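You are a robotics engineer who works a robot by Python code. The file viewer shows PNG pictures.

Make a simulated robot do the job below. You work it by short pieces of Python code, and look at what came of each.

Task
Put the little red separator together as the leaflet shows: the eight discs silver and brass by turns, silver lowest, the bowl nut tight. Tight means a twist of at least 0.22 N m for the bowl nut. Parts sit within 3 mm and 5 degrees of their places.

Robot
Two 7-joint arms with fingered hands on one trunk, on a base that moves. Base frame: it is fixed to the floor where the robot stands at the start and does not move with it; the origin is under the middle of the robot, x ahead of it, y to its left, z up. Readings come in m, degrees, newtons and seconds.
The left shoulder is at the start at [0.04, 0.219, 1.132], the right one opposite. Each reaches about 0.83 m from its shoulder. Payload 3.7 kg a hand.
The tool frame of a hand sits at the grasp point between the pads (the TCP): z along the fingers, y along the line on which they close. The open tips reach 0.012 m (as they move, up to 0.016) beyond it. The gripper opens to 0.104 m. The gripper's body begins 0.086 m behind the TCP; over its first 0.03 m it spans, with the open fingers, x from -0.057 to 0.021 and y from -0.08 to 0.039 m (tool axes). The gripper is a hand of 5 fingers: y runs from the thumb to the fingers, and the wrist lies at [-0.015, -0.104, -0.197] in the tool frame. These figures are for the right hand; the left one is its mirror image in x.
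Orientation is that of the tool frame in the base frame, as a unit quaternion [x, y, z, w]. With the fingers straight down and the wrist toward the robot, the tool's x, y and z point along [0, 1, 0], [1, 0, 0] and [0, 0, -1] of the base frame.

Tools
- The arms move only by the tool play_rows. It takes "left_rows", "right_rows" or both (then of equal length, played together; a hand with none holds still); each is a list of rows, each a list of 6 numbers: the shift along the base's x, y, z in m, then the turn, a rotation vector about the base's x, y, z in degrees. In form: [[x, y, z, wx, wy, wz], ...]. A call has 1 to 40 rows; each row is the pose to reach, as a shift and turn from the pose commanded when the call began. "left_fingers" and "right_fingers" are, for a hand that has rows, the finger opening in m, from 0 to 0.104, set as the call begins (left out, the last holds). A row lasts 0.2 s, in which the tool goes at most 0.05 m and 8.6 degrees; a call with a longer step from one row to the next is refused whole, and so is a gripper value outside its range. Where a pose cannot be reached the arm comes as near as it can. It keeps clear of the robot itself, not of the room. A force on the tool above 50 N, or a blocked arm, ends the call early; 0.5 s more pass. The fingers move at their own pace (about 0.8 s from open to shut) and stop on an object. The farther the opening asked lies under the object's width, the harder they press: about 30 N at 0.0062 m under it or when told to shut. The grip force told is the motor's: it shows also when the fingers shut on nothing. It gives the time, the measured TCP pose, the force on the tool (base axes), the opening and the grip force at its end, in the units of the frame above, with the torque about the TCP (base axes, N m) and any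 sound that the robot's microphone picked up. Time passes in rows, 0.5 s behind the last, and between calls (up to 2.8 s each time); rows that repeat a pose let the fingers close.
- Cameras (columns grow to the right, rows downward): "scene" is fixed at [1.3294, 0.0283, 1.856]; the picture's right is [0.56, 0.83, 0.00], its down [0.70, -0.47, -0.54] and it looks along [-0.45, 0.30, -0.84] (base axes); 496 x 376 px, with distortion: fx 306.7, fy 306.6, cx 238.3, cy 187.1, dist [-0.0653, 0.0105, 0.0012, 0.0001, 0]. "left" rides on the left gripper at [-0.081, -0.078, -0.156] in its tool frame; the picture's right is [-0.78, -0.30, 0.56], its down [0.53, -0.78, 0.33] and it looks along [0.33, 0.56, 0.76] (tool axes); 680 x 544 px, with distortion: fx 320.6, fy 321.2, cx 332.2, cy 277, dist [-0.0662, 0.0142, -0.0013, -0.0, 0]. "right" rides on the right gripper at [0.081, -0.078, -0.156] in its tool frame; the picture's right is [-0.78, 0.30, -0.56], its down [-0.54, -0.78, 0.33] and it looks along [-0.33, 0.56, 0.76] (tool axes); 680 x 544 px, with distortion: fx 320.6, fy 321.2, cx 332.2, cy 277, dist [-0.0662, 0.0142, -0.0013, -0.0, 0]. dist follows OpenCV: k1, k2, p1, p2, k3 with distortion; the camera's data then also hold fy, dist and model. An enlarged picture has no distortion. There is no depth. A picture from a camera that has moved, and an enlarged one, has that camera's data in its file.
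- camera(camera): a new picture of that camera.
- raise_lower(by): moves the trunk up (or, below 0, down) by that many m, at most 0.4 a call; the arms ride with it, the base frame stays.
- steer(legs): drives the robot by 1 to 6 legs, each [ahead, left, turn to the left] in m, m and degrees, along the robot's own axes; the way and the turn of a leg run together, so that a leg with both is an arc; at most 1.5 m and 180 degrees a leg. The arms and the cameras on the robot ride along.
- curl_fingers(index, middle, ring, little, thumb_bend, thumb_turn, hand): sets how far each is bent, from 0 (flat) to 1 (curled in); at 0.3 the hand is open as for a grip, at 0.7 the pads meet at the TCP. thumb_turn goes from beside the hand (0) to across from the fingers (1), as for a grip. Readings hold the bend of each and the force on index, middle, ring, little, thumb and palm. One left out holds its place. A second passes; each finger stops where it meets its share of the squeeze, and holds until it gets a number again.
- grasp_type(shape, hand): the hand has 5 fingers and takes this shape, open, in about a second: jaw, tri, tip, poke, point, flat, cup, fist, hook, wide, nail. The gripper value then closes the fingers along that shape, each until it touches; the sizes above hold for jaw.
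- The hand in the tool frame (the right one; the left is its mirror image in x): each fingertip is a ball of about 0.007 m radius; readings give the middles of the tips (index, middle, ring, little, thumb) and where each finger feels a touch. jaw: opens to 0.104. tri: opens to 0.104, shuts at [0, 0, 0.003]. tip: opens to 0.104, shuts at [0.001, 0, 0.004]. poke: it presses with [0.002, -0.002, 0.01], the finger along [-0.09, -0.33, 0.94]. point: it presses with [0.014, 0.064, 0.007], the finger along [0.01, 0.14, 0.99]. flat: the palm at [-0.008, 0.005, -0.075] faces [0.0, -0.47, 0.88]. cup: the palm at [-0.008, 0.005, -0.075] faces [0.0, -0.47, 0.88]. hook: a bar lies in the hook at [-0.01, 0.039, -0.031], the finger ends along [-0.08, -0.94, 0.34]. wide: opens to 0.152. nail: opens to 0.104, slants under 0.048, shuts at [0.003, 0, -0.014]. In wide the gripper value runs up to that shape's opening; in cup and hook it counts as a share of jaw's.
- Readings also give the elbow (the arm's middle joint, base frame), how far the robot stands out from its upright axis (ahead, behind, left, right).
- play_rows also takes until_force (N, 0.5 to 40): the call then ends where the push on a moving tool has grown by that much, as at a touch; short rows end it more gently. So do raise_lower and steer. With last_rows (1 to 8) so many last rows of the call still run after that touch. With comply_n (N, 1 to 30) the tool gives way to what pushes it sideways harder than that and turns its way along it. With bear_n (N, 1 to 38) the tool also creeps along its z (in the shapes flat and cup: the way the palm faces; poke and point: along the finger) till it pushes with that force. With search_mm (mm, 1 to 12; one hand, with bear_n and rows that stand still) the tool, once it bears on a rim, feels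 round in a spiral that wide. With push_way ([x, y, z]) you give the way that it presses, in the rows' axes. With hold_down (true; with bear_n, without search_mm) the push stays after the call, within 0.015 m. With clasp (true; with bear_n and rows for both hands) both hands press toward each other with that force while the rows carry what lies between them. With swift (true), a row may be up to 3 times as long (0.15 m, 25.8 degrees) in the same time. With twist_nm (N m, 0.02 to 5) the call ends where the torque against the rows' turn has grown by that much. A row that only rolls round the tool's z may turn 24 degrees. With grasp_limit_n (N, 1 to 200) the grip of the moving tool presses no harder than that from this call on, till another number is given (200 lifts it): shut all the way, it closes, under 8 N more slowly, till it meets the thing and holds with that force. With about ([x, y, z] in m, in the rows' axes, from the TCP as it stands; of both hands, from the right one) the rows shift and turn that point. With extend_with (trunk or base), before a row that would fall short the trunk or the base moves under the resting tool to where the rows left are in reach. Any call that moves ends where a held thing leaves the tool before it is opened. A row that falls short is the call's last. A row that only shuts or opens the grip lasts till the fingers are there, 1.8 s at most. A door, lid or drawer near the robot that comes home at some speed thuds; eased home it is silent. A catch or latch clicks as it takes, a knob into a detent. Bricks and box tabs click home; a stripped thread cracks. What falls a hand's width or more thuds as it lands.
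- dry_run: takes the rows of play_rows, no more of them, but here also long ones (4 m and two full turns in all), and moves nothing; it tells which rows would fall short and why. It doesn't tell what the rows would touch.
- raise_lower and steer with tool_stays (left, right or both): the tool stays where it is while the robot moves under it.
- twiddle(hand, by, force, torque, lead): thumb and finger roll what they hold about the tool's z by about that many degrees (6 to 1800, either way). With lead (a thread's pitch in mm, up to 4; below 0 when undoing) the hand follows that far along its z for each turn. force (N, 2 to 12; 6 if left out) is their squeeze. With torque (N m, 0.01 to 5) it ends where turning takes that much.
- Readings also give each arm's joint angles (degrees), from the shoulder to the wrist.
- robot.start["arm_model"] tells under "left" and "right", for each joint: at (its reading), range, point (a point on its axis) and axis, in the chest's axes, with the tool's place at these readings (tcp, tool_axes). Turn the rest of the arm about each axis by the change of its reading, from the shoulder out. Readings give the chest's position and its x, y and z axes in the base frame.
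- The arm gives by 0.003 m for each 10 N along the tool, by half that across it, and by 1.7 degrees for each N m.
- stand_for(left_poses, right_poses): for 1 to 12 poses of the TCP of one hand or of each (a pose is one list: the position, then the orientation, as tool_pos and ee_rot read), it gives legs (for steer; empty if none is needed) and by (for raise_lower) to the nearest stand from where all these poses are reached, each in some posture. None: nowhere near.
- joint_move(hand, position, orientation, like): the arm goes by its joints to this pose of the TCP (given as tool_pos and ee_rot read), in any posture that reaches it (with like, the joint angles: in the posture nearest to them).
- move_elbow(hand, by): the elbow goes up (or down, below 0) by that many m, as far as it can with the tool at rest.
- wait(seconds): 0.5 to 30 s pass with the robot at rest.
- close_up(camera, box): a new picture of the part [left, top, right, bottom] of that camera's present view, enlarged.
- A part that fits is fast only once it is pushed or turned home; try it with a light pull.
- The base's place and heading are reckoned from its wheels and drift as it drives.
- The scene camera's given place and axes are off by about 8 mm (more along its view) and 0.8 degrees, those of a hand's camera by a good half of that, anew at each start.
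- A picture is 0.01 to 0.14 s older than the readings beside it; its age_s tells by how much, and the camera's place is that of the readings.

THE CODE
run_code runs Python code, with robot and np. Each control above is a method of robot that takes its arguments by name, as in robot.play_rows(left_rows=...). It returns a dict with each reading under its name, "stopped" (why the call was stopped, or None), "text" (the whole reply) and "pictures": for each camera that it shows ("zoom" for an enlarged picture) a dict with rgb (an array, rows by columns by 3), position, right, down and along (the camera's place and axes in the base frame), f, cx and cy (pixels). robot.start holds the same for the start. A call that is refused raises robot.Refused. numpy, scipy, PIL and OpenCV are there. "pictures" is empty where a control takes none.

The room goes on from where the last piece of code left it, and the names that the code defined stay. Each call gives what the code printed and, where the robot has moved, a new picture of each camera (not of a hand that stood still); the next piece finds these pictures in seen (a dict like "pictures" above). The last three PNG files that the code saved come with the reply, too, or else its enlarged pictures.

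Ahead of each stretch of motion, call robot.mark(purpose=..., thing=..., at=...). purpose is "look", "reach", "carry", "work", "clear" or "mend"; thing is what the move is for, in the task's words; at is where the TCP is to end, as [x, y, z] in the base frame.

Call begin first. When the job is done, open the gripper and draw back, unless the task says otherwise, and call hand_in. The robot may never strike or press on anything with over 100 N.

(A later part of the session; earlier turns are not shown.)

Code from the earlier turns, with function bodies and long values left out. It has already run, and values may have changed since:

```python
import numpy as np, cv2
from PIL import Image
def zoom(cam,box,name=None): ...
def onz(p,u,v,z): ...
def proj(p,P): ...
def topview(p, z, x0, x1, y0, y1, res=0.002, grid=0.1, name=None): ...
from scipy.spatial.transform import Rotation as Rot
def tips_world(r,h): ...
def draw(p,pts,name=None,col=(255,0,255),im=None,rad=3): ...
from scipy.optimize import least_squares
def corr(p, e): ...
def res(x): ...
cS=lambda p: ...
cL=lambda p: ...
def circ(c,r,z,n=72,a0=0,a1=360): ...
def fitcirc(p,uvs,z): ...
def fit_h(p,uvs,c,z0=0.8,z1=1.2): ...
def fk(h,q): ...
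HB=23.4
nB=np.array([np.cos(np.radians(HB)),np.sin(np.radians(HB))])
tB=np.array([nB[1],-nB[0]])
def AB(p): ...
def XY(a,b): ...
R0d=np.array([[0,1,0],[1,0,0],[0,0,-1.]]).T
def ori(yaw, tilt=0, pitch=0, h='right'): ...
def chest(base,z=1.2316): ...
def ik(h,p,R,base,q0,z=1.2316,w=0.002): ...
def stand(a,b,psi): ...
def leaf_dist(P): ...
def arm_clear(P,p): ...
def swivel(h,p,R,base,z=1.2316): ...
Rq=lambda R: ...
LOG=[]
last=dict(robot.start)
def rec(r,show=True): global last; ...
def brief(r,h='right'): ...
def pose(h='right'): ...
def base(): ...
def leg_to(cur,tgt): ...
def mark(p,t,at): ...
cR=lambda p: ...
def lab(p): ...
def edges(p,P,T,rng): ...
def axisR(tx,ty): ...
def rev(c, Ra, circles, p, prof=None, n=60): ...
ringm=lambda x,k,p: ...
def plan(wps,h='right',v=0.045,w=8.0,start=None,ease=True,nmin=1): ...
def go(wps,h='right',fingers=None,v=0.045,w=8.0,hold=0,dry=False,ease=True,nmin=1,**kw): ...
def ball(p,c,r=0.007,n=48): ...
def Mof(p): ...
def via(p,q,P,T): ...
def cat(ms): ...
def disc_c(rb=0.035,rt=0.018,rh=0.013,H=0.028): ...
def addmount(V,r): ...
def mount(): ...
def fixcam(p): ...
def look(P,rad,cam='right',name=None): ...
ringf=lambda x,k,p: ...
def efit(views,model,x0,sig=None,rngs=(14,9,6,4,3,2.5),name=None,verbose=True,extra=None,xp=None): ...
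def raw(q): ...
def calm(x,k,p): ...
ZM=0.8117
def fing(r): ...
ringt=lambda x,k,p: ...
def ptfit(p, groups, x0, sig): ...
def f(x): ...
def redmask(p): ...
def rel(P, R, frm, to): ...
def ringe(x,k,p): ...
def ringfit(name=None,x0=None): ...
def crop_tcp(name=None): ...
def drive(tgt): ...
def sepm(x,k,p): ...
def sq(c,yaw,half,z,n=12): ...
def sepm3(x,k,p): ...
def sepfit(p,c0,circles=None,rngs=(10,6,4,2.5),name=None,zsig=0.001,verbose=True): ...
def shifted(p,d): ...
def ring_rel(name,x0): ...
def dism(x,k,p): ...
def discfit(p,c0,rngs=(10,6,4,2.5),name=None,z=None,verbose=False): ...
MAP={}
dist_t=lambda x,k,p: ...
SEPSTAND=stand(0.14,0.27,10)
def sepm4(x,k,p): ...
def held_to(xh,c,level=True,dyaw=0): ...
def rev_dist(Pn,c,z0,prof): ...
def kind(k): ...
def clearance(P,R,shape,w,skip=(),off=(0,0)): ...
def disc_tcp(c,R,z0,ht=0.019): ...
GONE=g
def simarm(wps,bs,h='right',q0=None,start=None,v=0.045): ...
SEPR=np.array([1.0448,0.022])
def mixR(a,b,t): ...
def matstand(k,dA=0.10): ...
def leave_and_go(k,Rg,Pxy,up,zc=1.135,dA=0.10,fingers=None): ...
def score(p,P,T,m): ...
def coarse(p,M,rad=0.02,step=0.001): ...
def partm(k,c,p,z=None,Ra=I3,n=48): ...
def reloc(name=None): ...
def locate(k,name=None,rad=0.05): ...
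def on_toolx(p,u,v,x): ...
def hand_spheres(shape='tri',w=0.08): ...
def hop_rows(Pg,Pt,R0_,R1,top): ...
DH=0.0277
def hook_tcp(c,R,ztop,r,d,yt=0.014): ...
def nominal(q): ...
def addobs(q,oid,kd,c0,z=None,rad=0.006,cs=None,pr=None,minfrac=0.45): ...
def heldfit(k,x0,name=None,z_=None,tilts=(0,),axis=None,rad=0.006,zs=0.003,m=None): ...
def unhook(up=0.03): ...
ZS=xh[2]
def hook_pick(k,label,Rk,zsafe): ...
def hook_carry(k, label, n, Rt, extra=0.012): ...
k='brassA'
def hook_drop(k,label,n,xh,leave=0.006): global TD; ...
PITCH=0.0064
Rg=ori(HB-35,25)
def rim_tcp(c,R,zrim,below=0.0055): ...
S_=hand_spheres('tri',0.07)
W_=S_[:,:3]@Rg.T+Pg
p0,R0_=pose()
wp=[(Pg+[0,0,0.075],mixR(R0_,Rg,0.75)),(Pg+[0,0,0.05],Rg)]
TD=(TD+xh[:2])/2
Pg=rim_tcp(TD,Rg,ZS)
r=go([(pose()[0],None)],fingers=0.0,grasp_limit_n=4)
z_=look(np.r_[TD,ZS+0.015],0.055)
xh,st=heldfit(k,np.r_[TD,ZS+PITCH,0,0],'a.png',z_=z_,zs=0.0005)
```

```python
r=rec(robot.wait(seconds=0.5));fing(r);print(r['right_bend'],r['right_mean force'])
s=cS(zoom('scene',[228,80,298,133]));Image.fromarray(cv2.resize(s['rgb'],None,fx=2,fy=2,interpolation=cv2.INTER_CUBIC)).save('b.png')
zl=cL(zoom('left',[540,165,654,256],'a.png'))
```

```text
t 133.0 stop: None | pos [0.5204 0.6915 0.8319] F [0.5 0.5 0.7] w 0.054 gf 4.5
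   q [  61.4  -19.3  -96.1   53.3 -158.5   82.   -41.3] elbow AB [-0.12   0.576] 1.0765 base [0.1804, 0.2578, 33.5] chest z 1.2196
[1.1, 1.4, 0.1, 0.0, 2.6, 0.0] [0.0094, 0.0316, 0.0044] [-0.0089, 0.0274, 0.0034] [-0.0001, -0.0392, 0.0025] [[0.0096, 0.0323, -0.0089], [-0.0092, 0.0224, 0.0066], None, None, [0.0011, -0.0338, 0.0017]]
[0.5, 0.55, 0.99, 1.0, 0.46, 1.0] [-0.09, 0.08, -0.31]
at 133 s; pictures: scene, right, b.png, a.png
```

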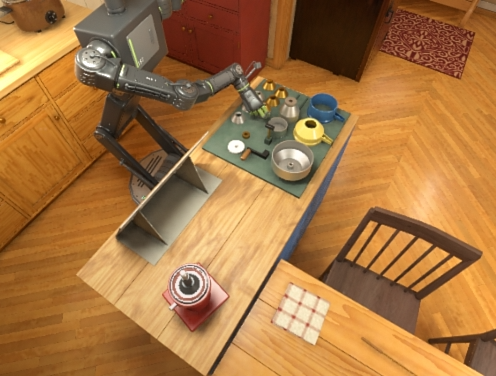

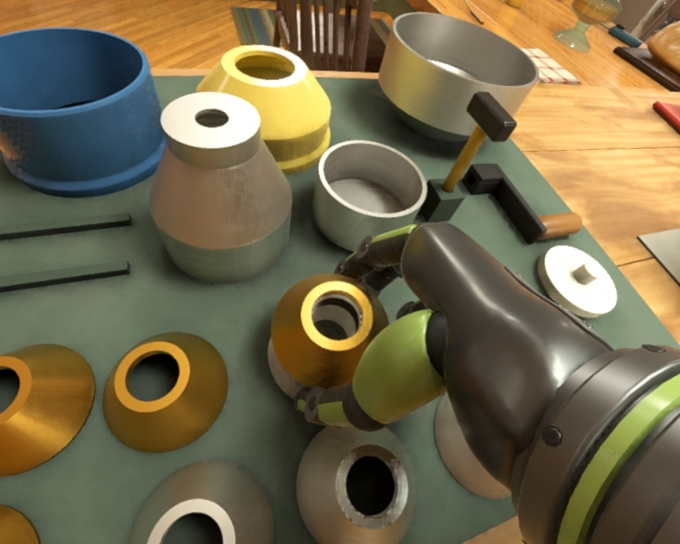

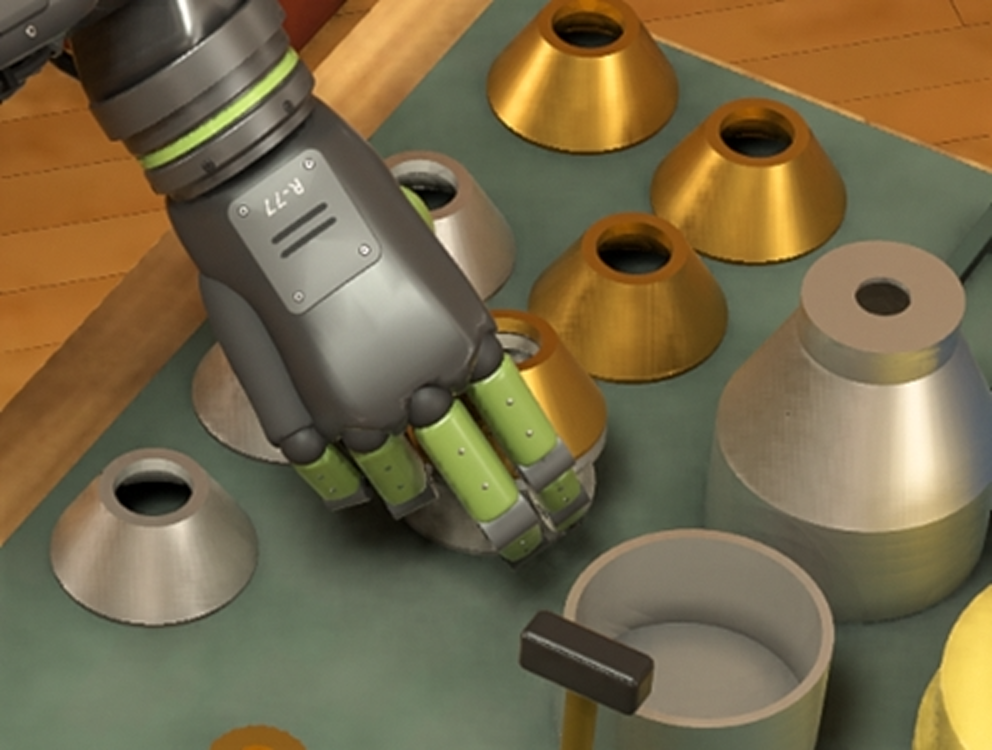

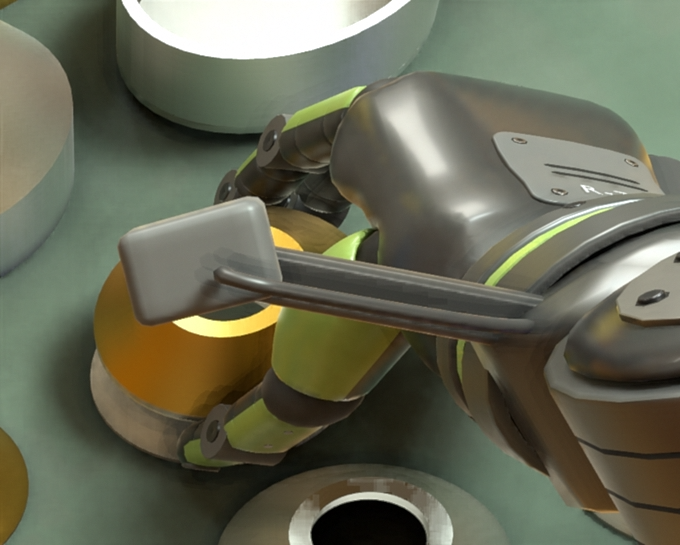

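```python
mark('mend','silver and brass discs',Pg)
r=go([(pose()[0],None)],fingers=0.082);fing(r)
z_=look(np.r_[TD,ZS+0.015],0.055)
xh,st=heldfit(k,np.r_[TD,ZS+PITCH-.001,0,0],'a.png',z_=z_,zs=0.0005,tilts=(-8,0,8),axis=Rg[:,0])
```

```text
t 134.3 stop: None | pos [0.5203 0.6915 0.8318] F [-0.3  0.7  0.1] w 0.0832 gf 0.0
   q [  61.4  -19.3  -96.1   53.3 -158.5   82.   -41.3] elbow AB [-0.12   0.576] 1.0765 base [0.1804, 0.2578, 33.5] chest z 1.2196
[0.0, 0.0, 0.0, 0.0, 0.0, 0.0] [0.0086, 0.0474, 0.0039] [-0.0092, 0.048, 0.0044] [-0.0003, -0.0485, 0.0032] None
held [0.5195 0.6947 0.8398] tilt [-0.1 -0.1] rel tcp [-0.0008  0.0032  0.008 ] [(124, 139, 0.34)]
at 134 s; pictures: scene, right, a.png
```

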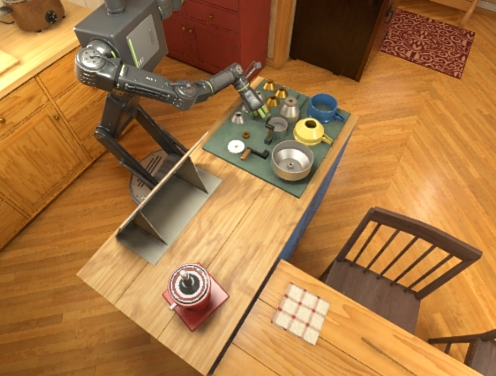

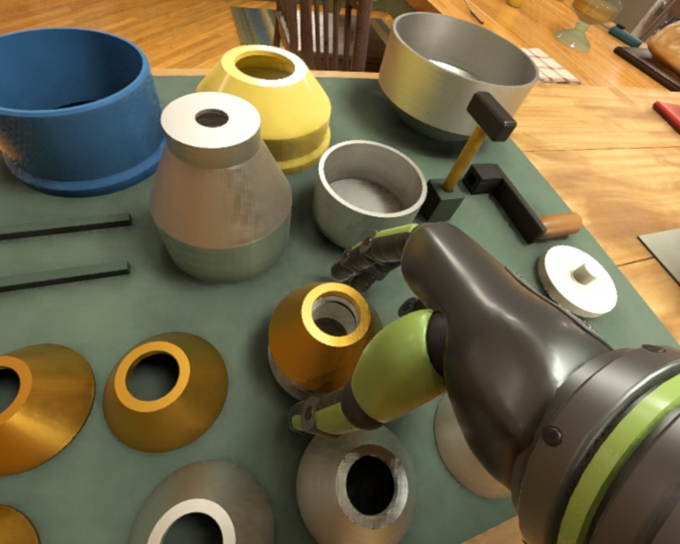

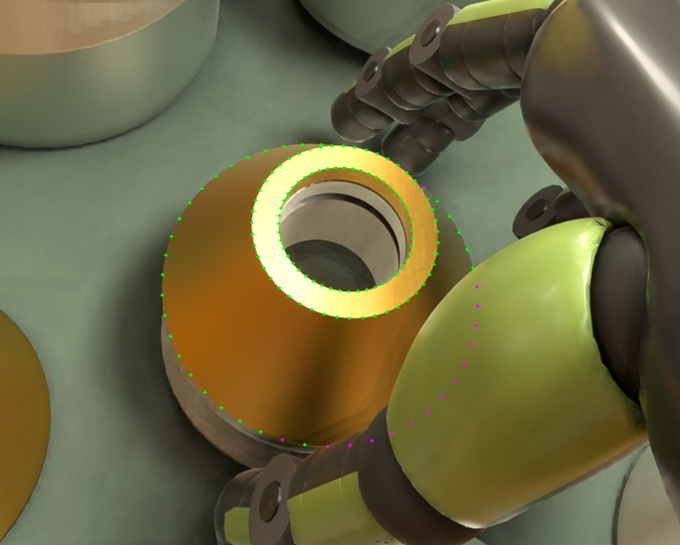

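```python
TD=xh[:2].copy();MAP['topdisc']=TD
Rg=ori(HB-35,22,2.5)
Pg=rim_tcp(TD,Rg,0.8272,0)
r=go([(Pg,Rg)],v=0.002,until_force=2.5,ease=False);fing(r);print(tips_world(last,'right')[[0,1,4]])
r=go([(pose()[0],None)],fingers=0.0,grasp_limit_n=2.5,hold=1);fing(r)
z_=look(np.r_[TD,ZS+0.015],0.055)
xh,st=heldfit(k,np.r_[TD,ZS+PITCH,0,0],'a.png',z_=z_,zs=0.002,tilts=(-12,-6,0),axis=Rg[:,0])
```

```text
t 135.1 stop: None | pos [0.5196 0.6914 0.8288] F [ 0.9 -1.  -0.3] w 0.0832 gf 0.1
   q [  61.4  -20.8  -96.4   50.9 -157.9   82.3  -42.7] elbow AB [-0.128  0.573] 1.0771 base [0.1804, 0.2578, 33.5] chest z 1.2196
[0.0, 0.1, 0.0, 0.1, 0.1, 0.1] [0.0086, 0.0474, 0.0039] [-0.0092, 0.048, 0.0044] [-0.0003, -0.0485, 0.0032] None
[[0.5679 0.6913 0.8292]
 [0.5654 0.6754 0.8215]
 [0.4723 0.702  0.8253]]
t 136.8 stop: None | pos [0.5187 0.6925 0.8296] F [0.6 0.4 0.1] w 0.0582 gf 2.5
   q [  61.4  -20.8  -96.5   50.9 -158.    82.4  -42.6] elbow AB [-0.128  0.57 ] 1.0777 base [0.1804, 0.2578, 33.5] chest z 1.2196
[0.4, 0.3, 0.1, 0.1, 0.9, 0.1] [0.0089, 0.0357, 0.0035] [-0.0089, 0.0285, 0.0038] [-0.0008, -0.0418, 0.0025] [[0.0094, 0.0305, -0.0029], [-0.0088, 0.0233, 0.0065], None, None, [0.0007, -0.0356, -0.0016]]
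held [0.5177 0.6964 0.8406] tilt [-2.8 -2.2] rel tcp [-0.001   0.0039  0.011 ] [(125, 142, 0.3)]
at 137 s; pictures: scene, right, a.png
```

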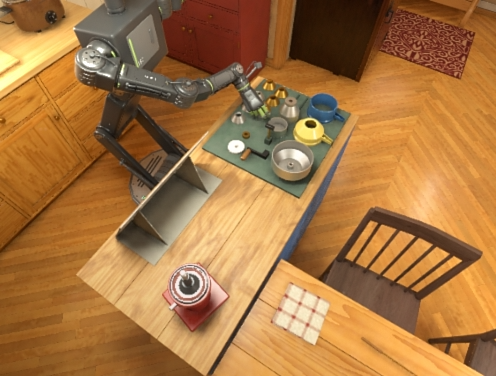

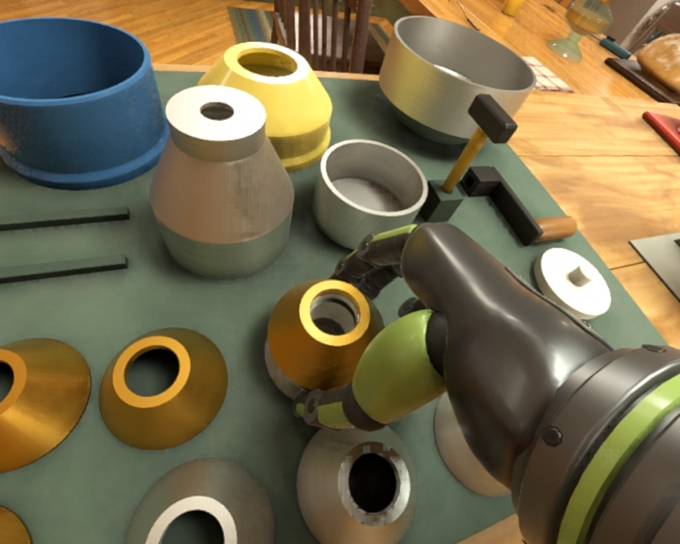

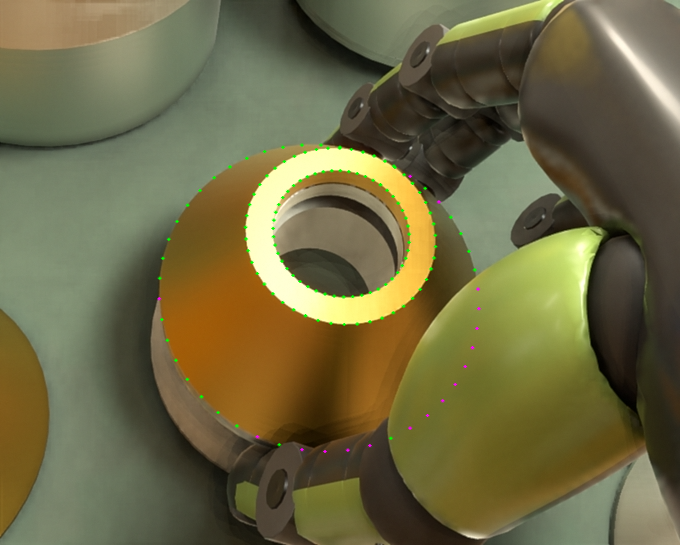

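```python
def ypt(R):
    M=R@R0d.T;a=Rot.from_matrix(M).as_euler('ZYX',degrees=True);return np.array([a[0]-HB,a[2],-a[1]]).round(1)
print(ypt(Rg),ypt(pose()[1]))
for l in LOG[-7:]: print(l['t'],l['right_tool_pos'],ypt(Rot.from_quat(l['right_ee_rot']).as_matrix()),l['right_joint angles'])
print('\n'.join(l for l in r['text'].split('\n') if not l.startswith('left')))
```

```text
[-35.   22.    2.5] [-34.8  24.    0.7]
129.6 [0.5193, 0.6922, 0.8403] [-34.9  24.9   0. ] [62.3, -19.2, -95.4, 54.8, -157.8, 83.9, -42.0]
130.6 [0.5205, 0.6915, 0.8319] [-34.9  25.4  -0.3] [61.4, -19.3, -96.1, 53.3, -158.5, 82.0, -41.2]
132.3 [0.5204, 0.6915, 0.8319] [-35.   25.5  -0.1] [61.4, -19.3, -96.1, 53.3, -158.5, 82.0, -41.3]
133.0 [0.5204, 0.6915, 0.8319] [-35.   25.5  -0.1] [61.4, -19.3, -96.1, 53.3, -158.5, 82.0, -41.3]
134.3 [0.5203, 0.6915, 0.8318] [-35.1  25.3  -0.2] [61.4, -19.3, -96.1, 53.3, -158.5, 82.0, -41.3]
135.1 [0.5196, 0.6914, 0.8288] [-34.8  24.    0.6] [61.4, -20.8, -96.4, 50.9, -157.9, 82.3, -42.7]
136.8 [0.5187, 0.6925, 0.8296] [-34.8  24.    0.7] [61.4, -20.8, -96.5, 50.9, -158.0, 82.4, -42.6]
t: 136.8
right_tool_pos: [0.5187, 0.6925, 0.8296]
right_ee_rot: [0.756, 0.62, 0.165, -0.127]
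right_ft_force: [0.6, 0.4, 0.1]
right_mean force: [0.05, -0.02, 0.04]
right_moment: [-0.03, -0.02, 0.02]
right_width: 0.0582
right_grasp_force: 2.5
right_shape: tri
right_bend: [0.48, 0.53, 0.96, 0.97, 0.44, 0.99]
right_finger forces: [0.4, 0.3, 0.1, 0.1, 0.9, 0.1]
right_fingertips: [[0.0089, 0.0357, 0.0035], [-0.0089, 0.0285, 0.0038], [-0.0245, -0.007, -0.0566], [-0.0356, -0.0078, -0.0634], [-0.0008, -0.0418, 0.0025]]
right_touch: [[0.0094, 0.0305, -0.0029], [-0.0088, 0.0233, 0.0065], -, -, [0.0007, -0.0356, -0.0016]]
right_joint angles: [61.4, -20.8, -96.5, 50.9, -158.0, 82.4, -42.6]
right_elbow: [0.472, 0.3436, 1.0777]
right joints allow a turn about the tool's z of: [0.0, -60.0]
trunk travel left (down, up): [-0.455, 0.017]
robot x, y, heading: [0.1804, 0.2578, 33.5]
stands out: [0.567, 0.301, 0.595, 0.285]
chest position: [0.1798, 0.2605, 1.2196]
chest axes: [[0.8359, 0.5488, -0.0018], [-0.5488, 0.8359, -0.0032], [-0.0002, 0.0036, 1.0]]
at 137 s; pictures: none, as the robot has not moved
```

```python
mark('carry','silver and brass discs',[*SEPR,0.962])
p0,R0_=pose()
r=go([(p0+[0,0,0.014],R0_)],v=0.004,ease=False);fing(r)
za_=look(np.r_[TD,ZS+0.03],0.055)
r=rec(robot.wait(seconds=1.0));fing(r);print(r['right_mean force'])
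zb2=look(np.r_[TD,ZS+0.03],0.055)
x1,st=heldfit(k,xh+[0,0,0.014,0,0],'a.png',z_=za_,zs=0.003,tilts=(-12,-6,0,6),axis=Rg[:,0])
x2,st=heldfit(k,x1,'b.png',z_=zb2,zs=0.003,tilts=(-6,0,6),axis=Rg[:,0])
```

```text
t 138.3 stop: stopped in row 4 (right hand): the held thing left the tool; the commanded pose is now the measured one | pos [0.5187 0.6927 0.8434] F [0.  0.3 2.1] w 0.0385 gf 0.1
   q [  62.7  -20.2  -95.8   53.1 -157.2   84.1  -42.8] elbow AB [-0.126  0.579] 1.0817 base [0.1804, 0.2578, 33.5] chest z 1.2196
[0.2, 2.7, 0.1, 0.1, 1.8, 0.0] [0.0079, 0.0237, 0.0044] [-0.0082, 0.0218, 0.005] [0.0012, -0.0329, 0.0033] [None, [-0.0066, 0.0192, 0.0099], None, None, [0.0, -0.027, 0.0065]]
t 139.3 stop: None | pos [0.5191 0.6914 0.8425] F [-0.9  0.   1.5] w 0.035 gf 2.4
   q [  62.6  -20.3  -95.8   53.1 -157.2   84.   -42.8] elbow AB [-0.126  0.579] 1.0817 base [0.1804, 0.2578, 33.5] chest z 1.2196
[1.6, 1.5, 0.1, 0.0, 2.9, 0.0] [0.0094, 0.0191, 0.0036] [-0.0084, 0.0228, 0.0039] [-0.0001, -0.0322, 0.0026] [[0.0066, 0.0134, 0.0061], [-0.0074, 0.0197, 0.0087], None, None, [-0.001, -0.0265, 0.0064]]
[0.06, 0.13, 1.42]
held [0.5113 0.7032 0.855 ] tilt [-1.1  3.1] rel tcp [-0.0078  0.0118  0.0125] [(40, 136, 0.57)]
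held [0.5182 0.7056 0.856 ] tilt [-1.9 -2.3] rel tcp [-0.0009  0.0142  0.0135] [(46, 142, 0.53)]
at 139 s; pictures: scene, right, a.png, b.png
```

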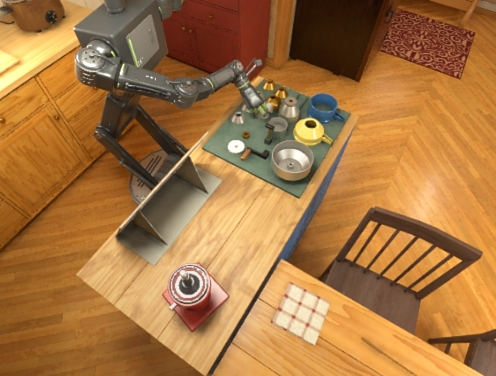

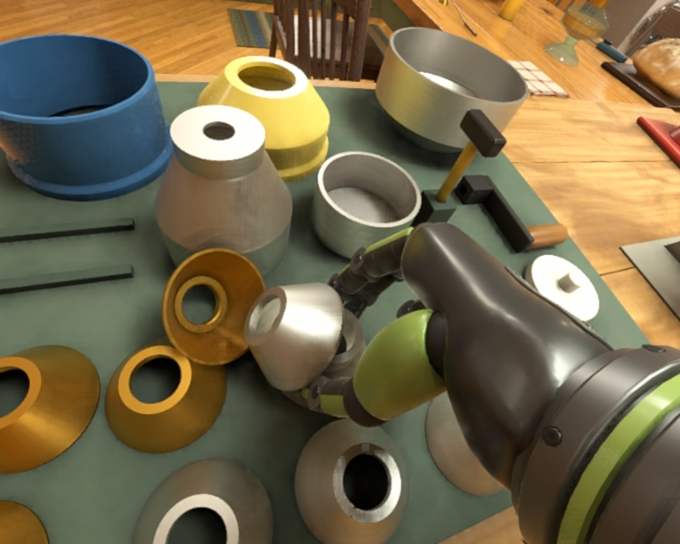

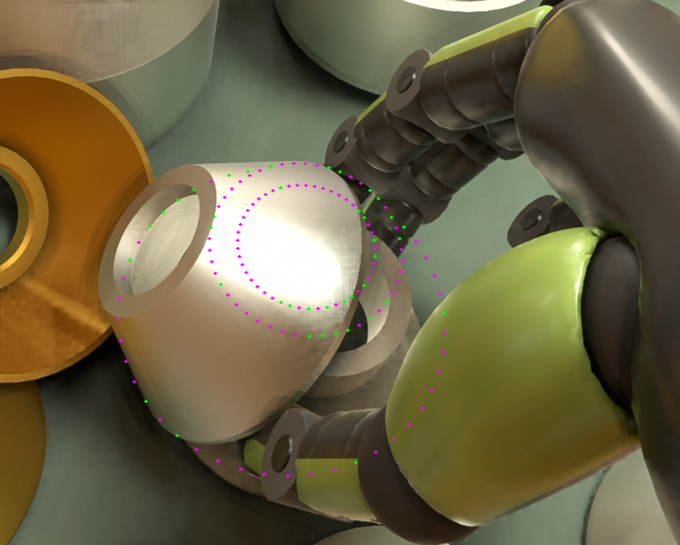

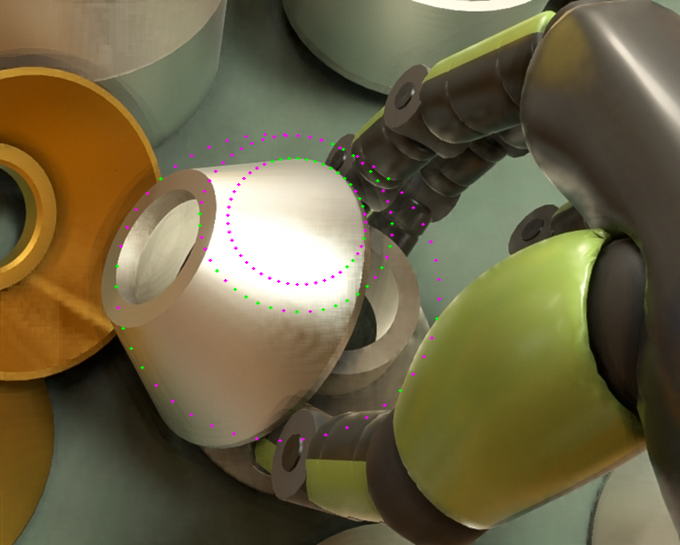

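```python
s=cS(zoom('scene',[228,75,311,138]));Image.fromarray(cv2.resize(s['rgb'],None,fx=2,fy=2,interpolation=cv2.INTER_CUBIC)).save('b.png')
zl=cL(zoom('left',[500,150,640,280],'a.png'))
zr=fixcam(zoom('right',[90,215,400,460],'c.png'))
```

```text
at 139 s; pictures: b.png, a.png, c.png
```

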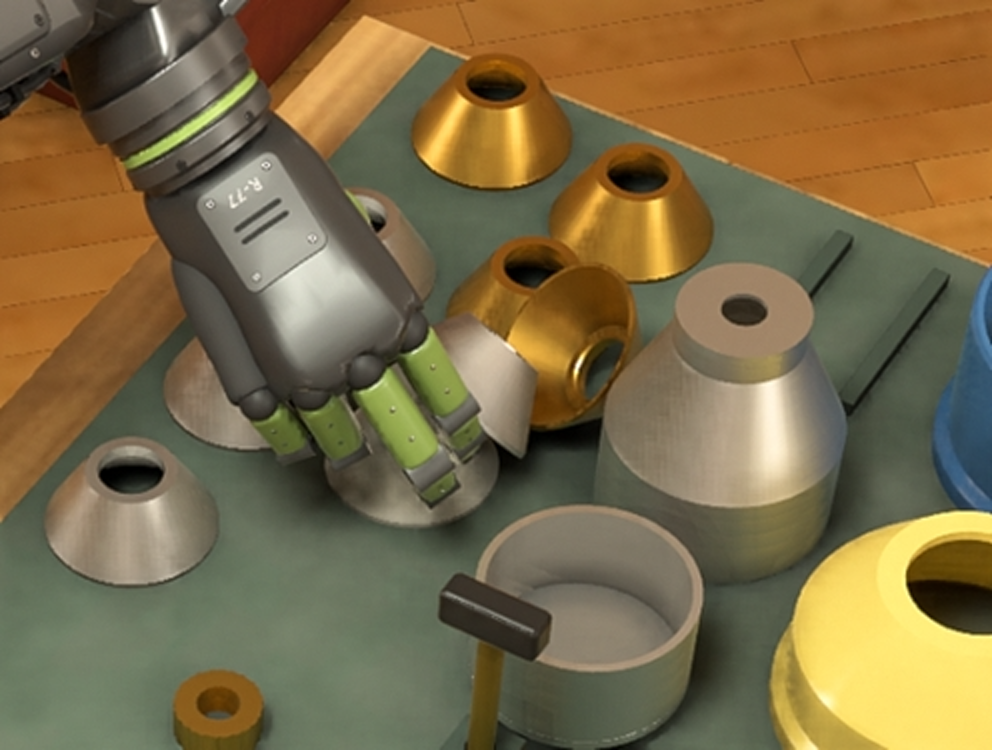

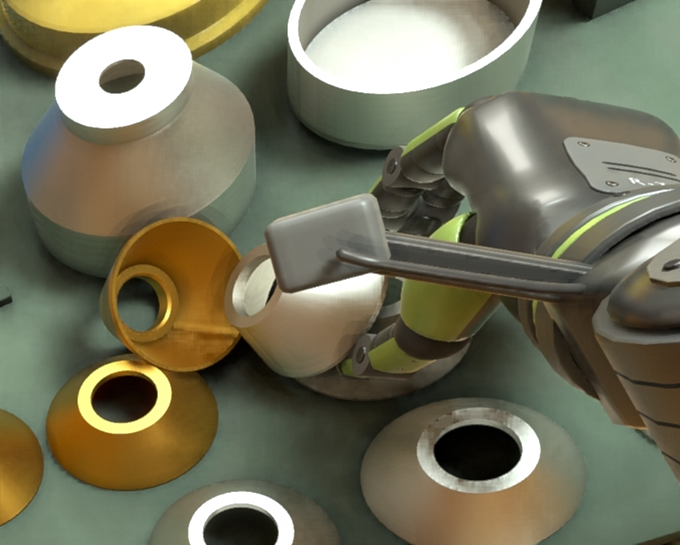

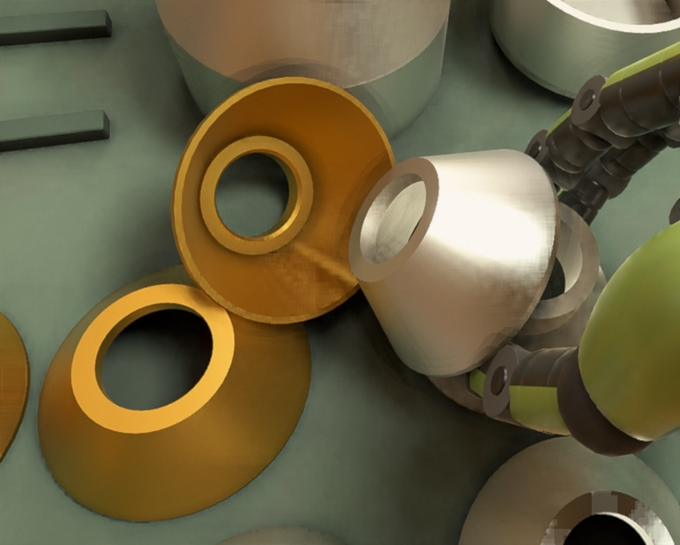

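```python
def frame_from_axis(a):
    a=np.array(a,float)/np.linalg.norm(a);v=np.cross([0,0,1],a);s_=np.linalg.norm(v)
    return Rot.from_rotvec(v/s_*np.arctan2(s_,a[2])).as_matrix() if s_>1e-9 else np.diag([1,np.sign(a[2]),np.sign(a[2])])
def ax2(th,ph): return np.array([np.sin(th)*np.cos(ph),np.sin(th)*np.sin(ph),np.cos(th)])
def circfit3(obs,x0,sig=None):
    # obs: (picture, pts, r, h); x: centre of rim, polar angle, azimuth of the axis (rim -> hub)
    a=np.linspace(0,2*np.pi,360,endpoint=False);u=np.c_[np.cos(a),np.sin(a),0*a]
    def f(x):
        Ra=frame_from_axis(ax2(x[3],x[4]));r=[]
        for p,pts,rad,h in obs:
            uv=proj(p,(u*rad+[0,0,h])@Ra.T+x[:3]);t=np.roll(uv,-1,0)-np.roll(uv,1,0);t/=np.linalg.norm(t,axis=1,keepdims=True)
            for q_ in pts:
                i=np.argmin(((uv-q_)**2).sum(1));d=np.array(q_)-uv[i];r.append(d[0]*t[i,1]-d[1]*t[i,0])
        return np.array(r)
    s=least_squares(f,np.array(x0,float),x_scale=[.01,.01,.01,.2,.2],loss='soft_l1');return s.x,np.sqrt(np.mean(s.fun**2))
bo=[(172,210),(200,125),(290,77),(355,105),(394,160),(215,297),(275,323),(330,310),(183,258)]
hub_o=[(200,195),(258,136),(313,190),(257,254)];hub_i=[(215,195),(252,152),(252,238)]
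res=[circfit3([(zr,bo,0.0347,0),(zr,hub_o,0.0165,0.0213)],np.r_[onz(zr,285,200,0.84),th,ph]) for th in(2.0,2.5,3.0) for ph in(1,2,3)]
xb,e=min(res,key=lambda r:r[1]);print('brass',xb[:3],np.degrees(xb[3:]),e,AB(xb[:3]),ax2(*xb[3:]))
so=[(350,255),(375,190),(425,157),(439,185),(415,245),(372,282)];si=[(361,245),(385,195),(418,174),(427,200),(375,263)];sr=[(510,149),(545,168),(557,215),(545,285),(505,345),(455,375),(420,372)]
res=[circfit3([(zr,so,0.018,DH),(zr,si,0.0129,DH),(zr,sr,0.0347,0.0005)],np.r_[onz(zr,490,265,0.84),th,ph]) for th in(.6,1.0,1.4) for ph in(1,2,3)]
xs_,e=min(res,key=lambda r:r[1]);print('silver',xs_[:3],np.degrees(xs_[3:]),e,AB(xs_[:3]),ax2(*xs_[3:]))
def discpts(x,n=60):
    Ra=frame_from_axis(ax2(x[3],x[4]));return np.vstack([circ([0,0],r_,h_,n) for r_,h_ in((.0347,0),(.018,DH),(.0129,DH))])@Ra.T+x[:3]
im=draw(zr,discpts(xb),rad=1);draw(zr,discpts(xs_),'a.png',im=im,col=(0,255,255),rad=1)
print(discpts(xb)[:,2].min(),discpts(xs_)[:,2].min(),'TD',AB(TD),tips_world(last,'right')[[0,1,4]])
```

```text
brass [0.5265 0.7601 0.8427] [134.7954  70.0309] 3.515788141701805 [-0.4885  0.7851] [ 0.2423  0.667  -0.7046]
silver [0.5192 0.7101 0.8402] [52.8894 89.9391] 1.491639376225149 [-0.4455  0.7585] [0.0008 0.7975 0.6034]
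0.8103770302324541 0.8125547649414713 TD [-0.4312  0.7527] [[0.5398 0.6974 0.8433]
 [0.5403 0.6809 0.8358]
 [0.4878 0.6988 0.8397]]
at 139 s; pictures: a.png
```

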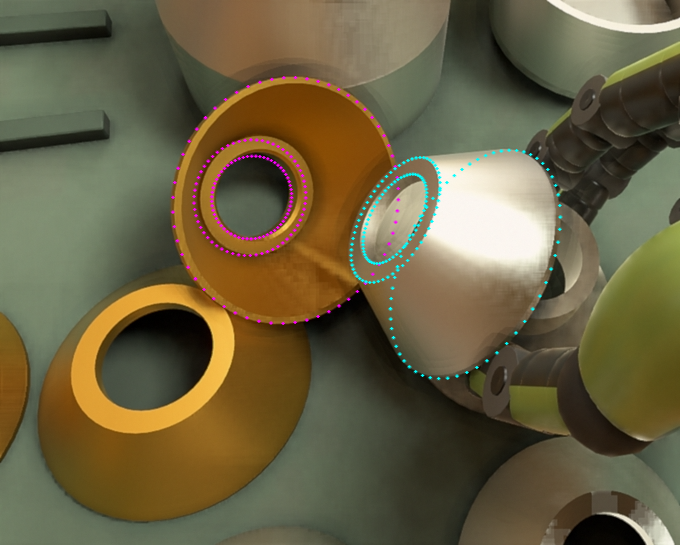

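```python
p0,R0_=pose();d=np.r_[0.076*tB+0.010*nB,0]
mark('mend','first silver disc',p0+d)
r=go([(p0+d*0.2+[0,0,0.003],R0_),(p0+d+[0,0,0.004],R0_)],v=0.007);fing(r)
s=cS(zoom('scene',[222,80,305,143]));Image.fromarray(cv2.resize(s['rgb'],None,fx=2,fy=2,interpolation=cv2.INTER_CUBIC)).save('b.png')
```

```text
t 142.3 stop: None | pos [0.5588 0.6266 0.8447] F [-0.6  0.2  1. ] w 0.0311 gf 2.7
   q [  64.4   -4.3  -96.7   75.1 -156.8   89.   -39.5] elbow AB [-0.047  0.615] 1.0816 base [0.1804, 0.2578, 33.5] chest z 1.2196
[1.7, 0.5, 0.0, 0.0, 2.4, 0.0] [0.0083, 0.0165, 0.0042] [-0.0084, 0.0204, 0.0039] [0.0011, -0.0293, 0.0036] [[0.0083, 0.0114, 0.0033], [-0.0072, 0.0167, 0.0079], None, None, [-0.0003, -0.0237, 0.0058]]
at 142 s; pictures: scene, right, b.png
```

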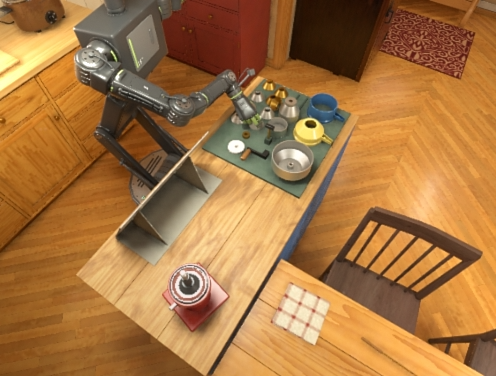

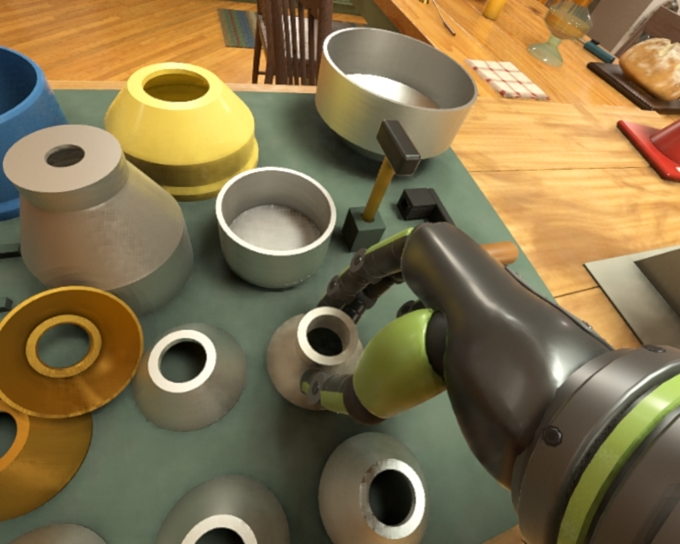

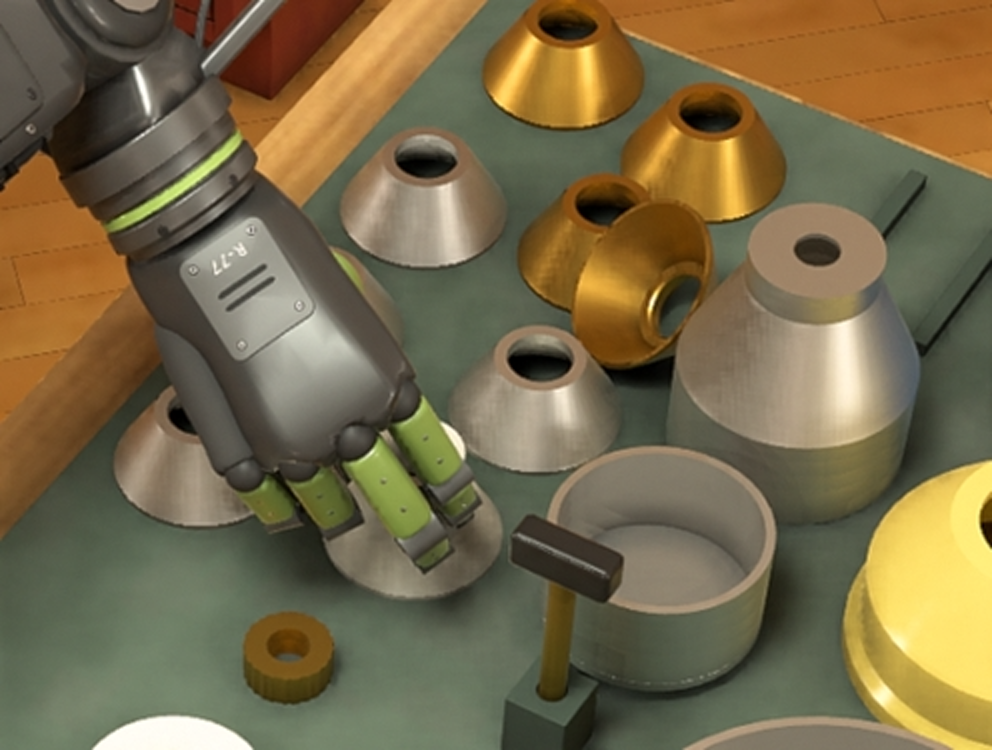

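```python
V=fixcam(seen['right'])
GONE.discard('silver1');k='silver1'
MAP[k]=onz(V,182,359,ZM+DH)[:2];locate(k)
MAP['topdisc']=onz(V,328,336,ZM+0.0437)[:2];locate('topdisc')
mark('clear','top disc',pose()[0]+[0,0,.05])
r=go([(pose()[0],None)],fingers=0.056);fing(r)
p0,R0_=pose();Rk=ori(HB+0,0,15);zt=ZM+DH
Ph=hook_tcp(MAP[k],Rk,zt,-0.001,-0.016)
mark('reach','first silver disc',hook_tcp(MAP[k],Rk,zt,.0055,.0075))
r=go([(p0+[0,0,0.035],R0_)],v=0.02)
wp=[(np.r_[p0[:2]*.5+Ph[:2]*.5,0.89],mixR(R0_,Rk,.55)),(np.r_[Ph[:2],0.88],Rk),(Ph,Rk)]
if go(wp,dry=True):
    r=go(wp,fingers=0.014,grasp_limit_n=2);print(ypt(pose()[1]),pose()[0]-Ph)
    st=locate(k,'a.png')
```

```text
silver1 [0.532  0.7079] [-0.0002 -0.0004] [(139, 144, 0.51)]
topdisc [0.5561 0.6297] [ 0.0013 -0.0004] [(71, 134, 0.67)]
t 143.8 stop: None | pos [0.559  0.6267 0.8444] F [ 0.3  0.3 -0.2] w 0.0562 gf 0.0
   q [  64.4   -4.4  -96.8   75.  -156.8   89.   -39.5] elbow AB [-0.046  0.616] 1.0824 base [0.1804, 0.2578, 33.5] chest z 1.2196
[0.0, 0.0, 0.0, 0.1, 0.0, 0.0] [0.0076, 0.0353, 0.0041] [-0.0083, 0.0349, 0.0041] [0.0005, -0.0364, 0.004] None
t 144.6 stop: None | pos [0.5587 0.6282 0.8805] F [-0.5  0.1  1. ] w 0.0562 gf 0.0
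   q [  66.8   -3.5  -93.5   78.9 -155.3   93.1  -41.5] elbow AB [-0.046  0.622] 1.0944 base [0.1804, 0.2578, 33.5] chest z 1.2196
8 rows: right hand would fall short: row 8 (row 8: the arm would meet the robot's body; short by 0.013 m and 0.0 degrees; the last pose is in reach with the trunk moved by -0.05 m; with extend_with the robot looks for a place from which the rows are in reach)
right fingertips at the last pose, as now bent (base frame): [[0.572, 0.732, 0.866], [0.578, 0.717, 0.866], [0.534, 0.679, 0.912], [0.535, 0.668, 0.919], [0.512, 0.697, 0.849]]
at 145 s; pictures: scene, right, 370_zoom.png, 372_zoom.png
```

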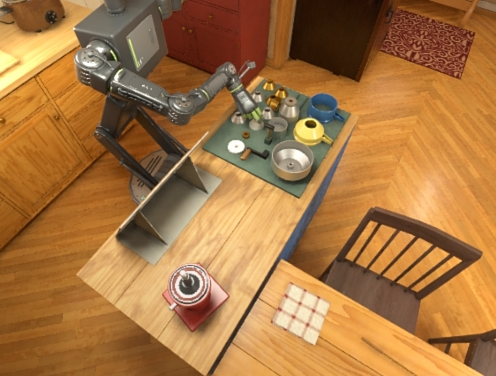

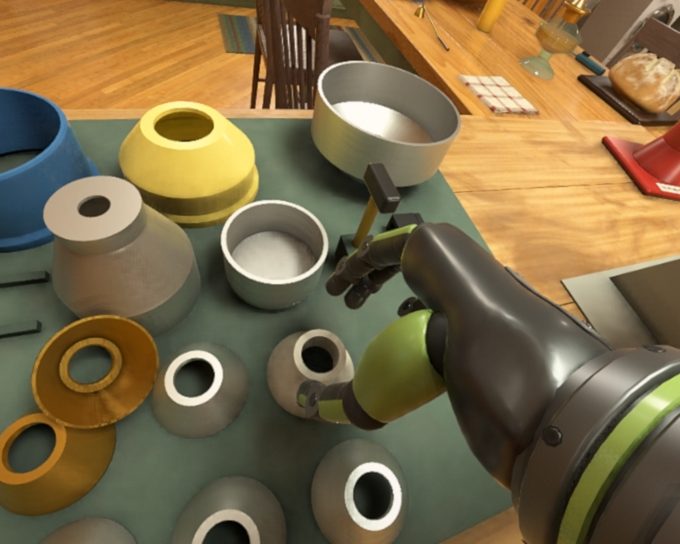

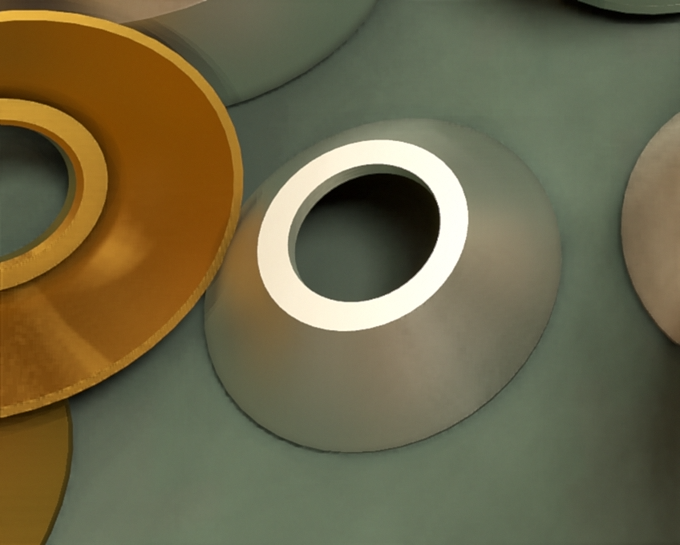

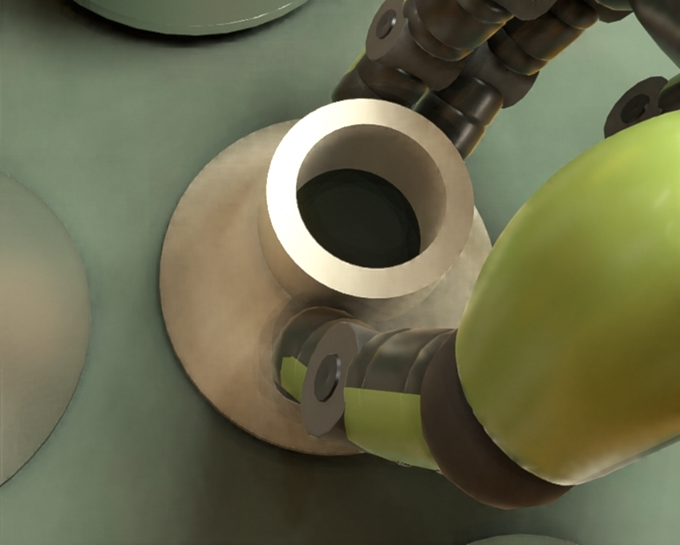

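```python
def cone_pts(x,n=36):
    Ra=frame_from_axis(ax2(x[3],x[4]));return np.vstack([circ([0,0],.0347-(.0347-.018)*t,DH*t,n) for t in np.linspace(0,1,6)])@Ra.T+x[:3]
BA=cone_pts(xb)
def clear_pts(P,R,shape,w,pts):
    S=hand_spheres(shape,w);W=S[:,:3]@R.T+P;return round(float((np.linalg.norm(W[:,None]-pts[None],axis=2).min(1)-S[:,3]).min()),4)
p0,R0_=pose()
for y in(10,20,30,40):
    Rk=ori(HB+y,0,15);Ph=hook_tcp(MAP[k],Rk,zt,-0.001,-0.016);Pg=hook_tcp(MAP[k],Rk,zt,.0055,.0075)
    print(y,clearance(Pg,Rk,'tri',0.014,skip=(k,)),clear_pts(Pg,Rk,'tri',0.014,BA))
    go([(np.r_[p0[:2]*.5+Ph[:2]*.5,0.89],mixR(R0_,Rk,.55)),(np.r_[Ph[:2],0.88],Rk),(Ph,Rk),(Pg,Rk)],dry=True)
```

```text
10 (np.float64(0.0064), 'hood') 0.0021
9 rows: every row is in reach
20 (np.float64(0.0073), 'hood') 0.0004
10 rows: every row is in reach
30 (np.float64(0.0067), 'hood') 0.0028
11 rows: every row is in reach
40 (np.float64(0.0065), 'hood') 0.0017
12 rows: every row is in reach
at 145 s; pictures: scene
```

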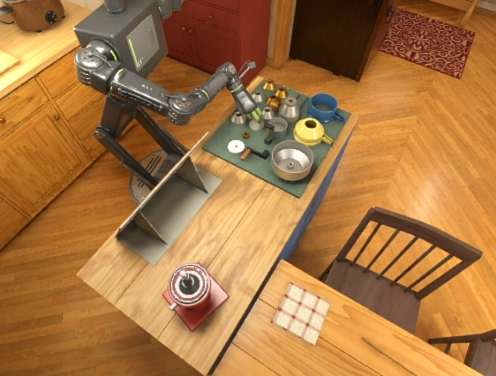

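```python
k='silver2';locate(k)
Rk=ori(HB+5,0,15)
hook_pick(k,'first silver disc',Rk,0.885)
def lift_to_sep(label,Rp,zt_,up=0.10,v=0.045):
    p0,R0_=pose();yh=Rp[:,1]*[1,1,0];yh/=np.linalg.norm(yh)
    Pp,Rl=rel(np.r_[SEPR,zt_]+0.0146*yh,Rp,SEPSTAND,base());mark('carry',label,np.r_[SEPR,1.076]+0.0146*yh)
    wp=[(p0+[0,0,up],R0_),(np.r_[p0[:2]*.7+Pp[:2]*.3,zt_],mixR(R0_,Rl,.3)),(Pp,Rl)]
    assert go(wp,dry=True,v=v)
    r=go(wp,v=v);fing(r);assert not r['stopped']
Rs=ori(HB-5,0,20)
SEPSTAND=stand(0.12,0.27,10)
lift_to_sep('first silver disc',Rs,1.135,up=0.16)
r=drive(SEPSTAND);fing(r)
```

```text
silver2 [0.4788 0.585 ] [-0.0011 -0.0009] [(132, 144, 0.49)]
(np.float64(0.025), 'topdisc')
8 rows: every row is in reach
t 146.7 stop: None | pos [0.4905 0.5886 0.8619] F [ 0.6 -1.   0. ] w 0.0144 gf 0.0
   q [  65.9   -3.3 -104.3   93.  -164.9   96.5  -71.5] elbow AB [-0.045  0.62 ] 1.0847 base [0.1804, 0.2578, 33.5] chest z 1.2196
silver2 [0.4818 0.5851] [0.003  0.0001] [(72, 130, 0.64)]
t 148.4 stop: None | pos [0.4961 0.5948 0.8382] F [0.4 0.3 1. ] w 0.0143 gf 0.1
   q [  66.4   -4.4 -107.9   88.6 -164.    92.2  -68.8] elbow AB [-0.049  0.618] 1.0881 base [0.1804, 0.2578, 33.5] chest z 1.2184
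t 149.5 stop: None | pos [0.496  0.5944 0.8382] F [ 0.5 -0.2  0.5] w 0.0032 gf 2.0
   q [  66.4   -4.4 -107.9   88.7 -164.    92.2  -68.8] elbow AB [-0.049  0.618] 1.0881 base [0.1804, 0.2578, 33.5] chest z 1.2184
[0.5, 2.4, 0.0, 0.0, 2.5, 0.0] [0.0093, 0.0085, 0.0028] [-0.0078, 0.0088, 0.0035] [0.0009, -0.0101, 0.0034] [[0.0082, 0.0033, 0.005], [-0.0061, 0.0029, 0.0058], None, None, [0.0001, -0.0045, 0.0009]]
21 rows: every row is in reach
t 154.5 stop: None | pos [0.9454 0.2894 1.1365] F [-0.3  0.1 -1. ] w 0.0001 gf 2.0
   q [  98.6   58.2  -90.2   84.5 -127.6   56.3 -128.4] elbow AB [0.268 0.57 ] 1.2473 base [0.1804, 0.2578, 33.5] chest z 1.2185
[0.5, 1.2, 0.0, 0.0, 2.6, 0.0] [0.008, 0.0074, 0.0039] [-0.0092, 0.0072, 0.0048] [0.0009, -0.0101, 0.0034] [[0.0078, 0.0021, 0.0046], [-0.0066, 0.0018, 0.0053], None, None, [-0.0003, -0.0028, 0.0007]]
t 157.2 stop: None | pos [1.0603 0.0301 1.135 ] F [ 0.7  0.5 -0.8] w 0.0001 gf 1.9
   q [  98.6   58.2  -90.2   84.6 -127.7   56.3 -128.3] elbow AB [0.552 0.567] 1.2477 base [0.2936, -0.0028, 33.4] chest z 1.2195
[0.5, 1.2, 0.0, 0.0, 2.4, 0.1] [0.008, 0.0074, 0.0039] [-0.0092, 0.0072, 0.0048] [0.0009, -0.0101, 0.0034] [[0.0081, 0.0014, 0.0048], [-0.0071, 0.002, 0.0047], None, None, [-0.0016, -0.0037, 0.001]]
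at 157 s; pictures: scene, right, left, 383_zoom.png, 387_zoom.png
```

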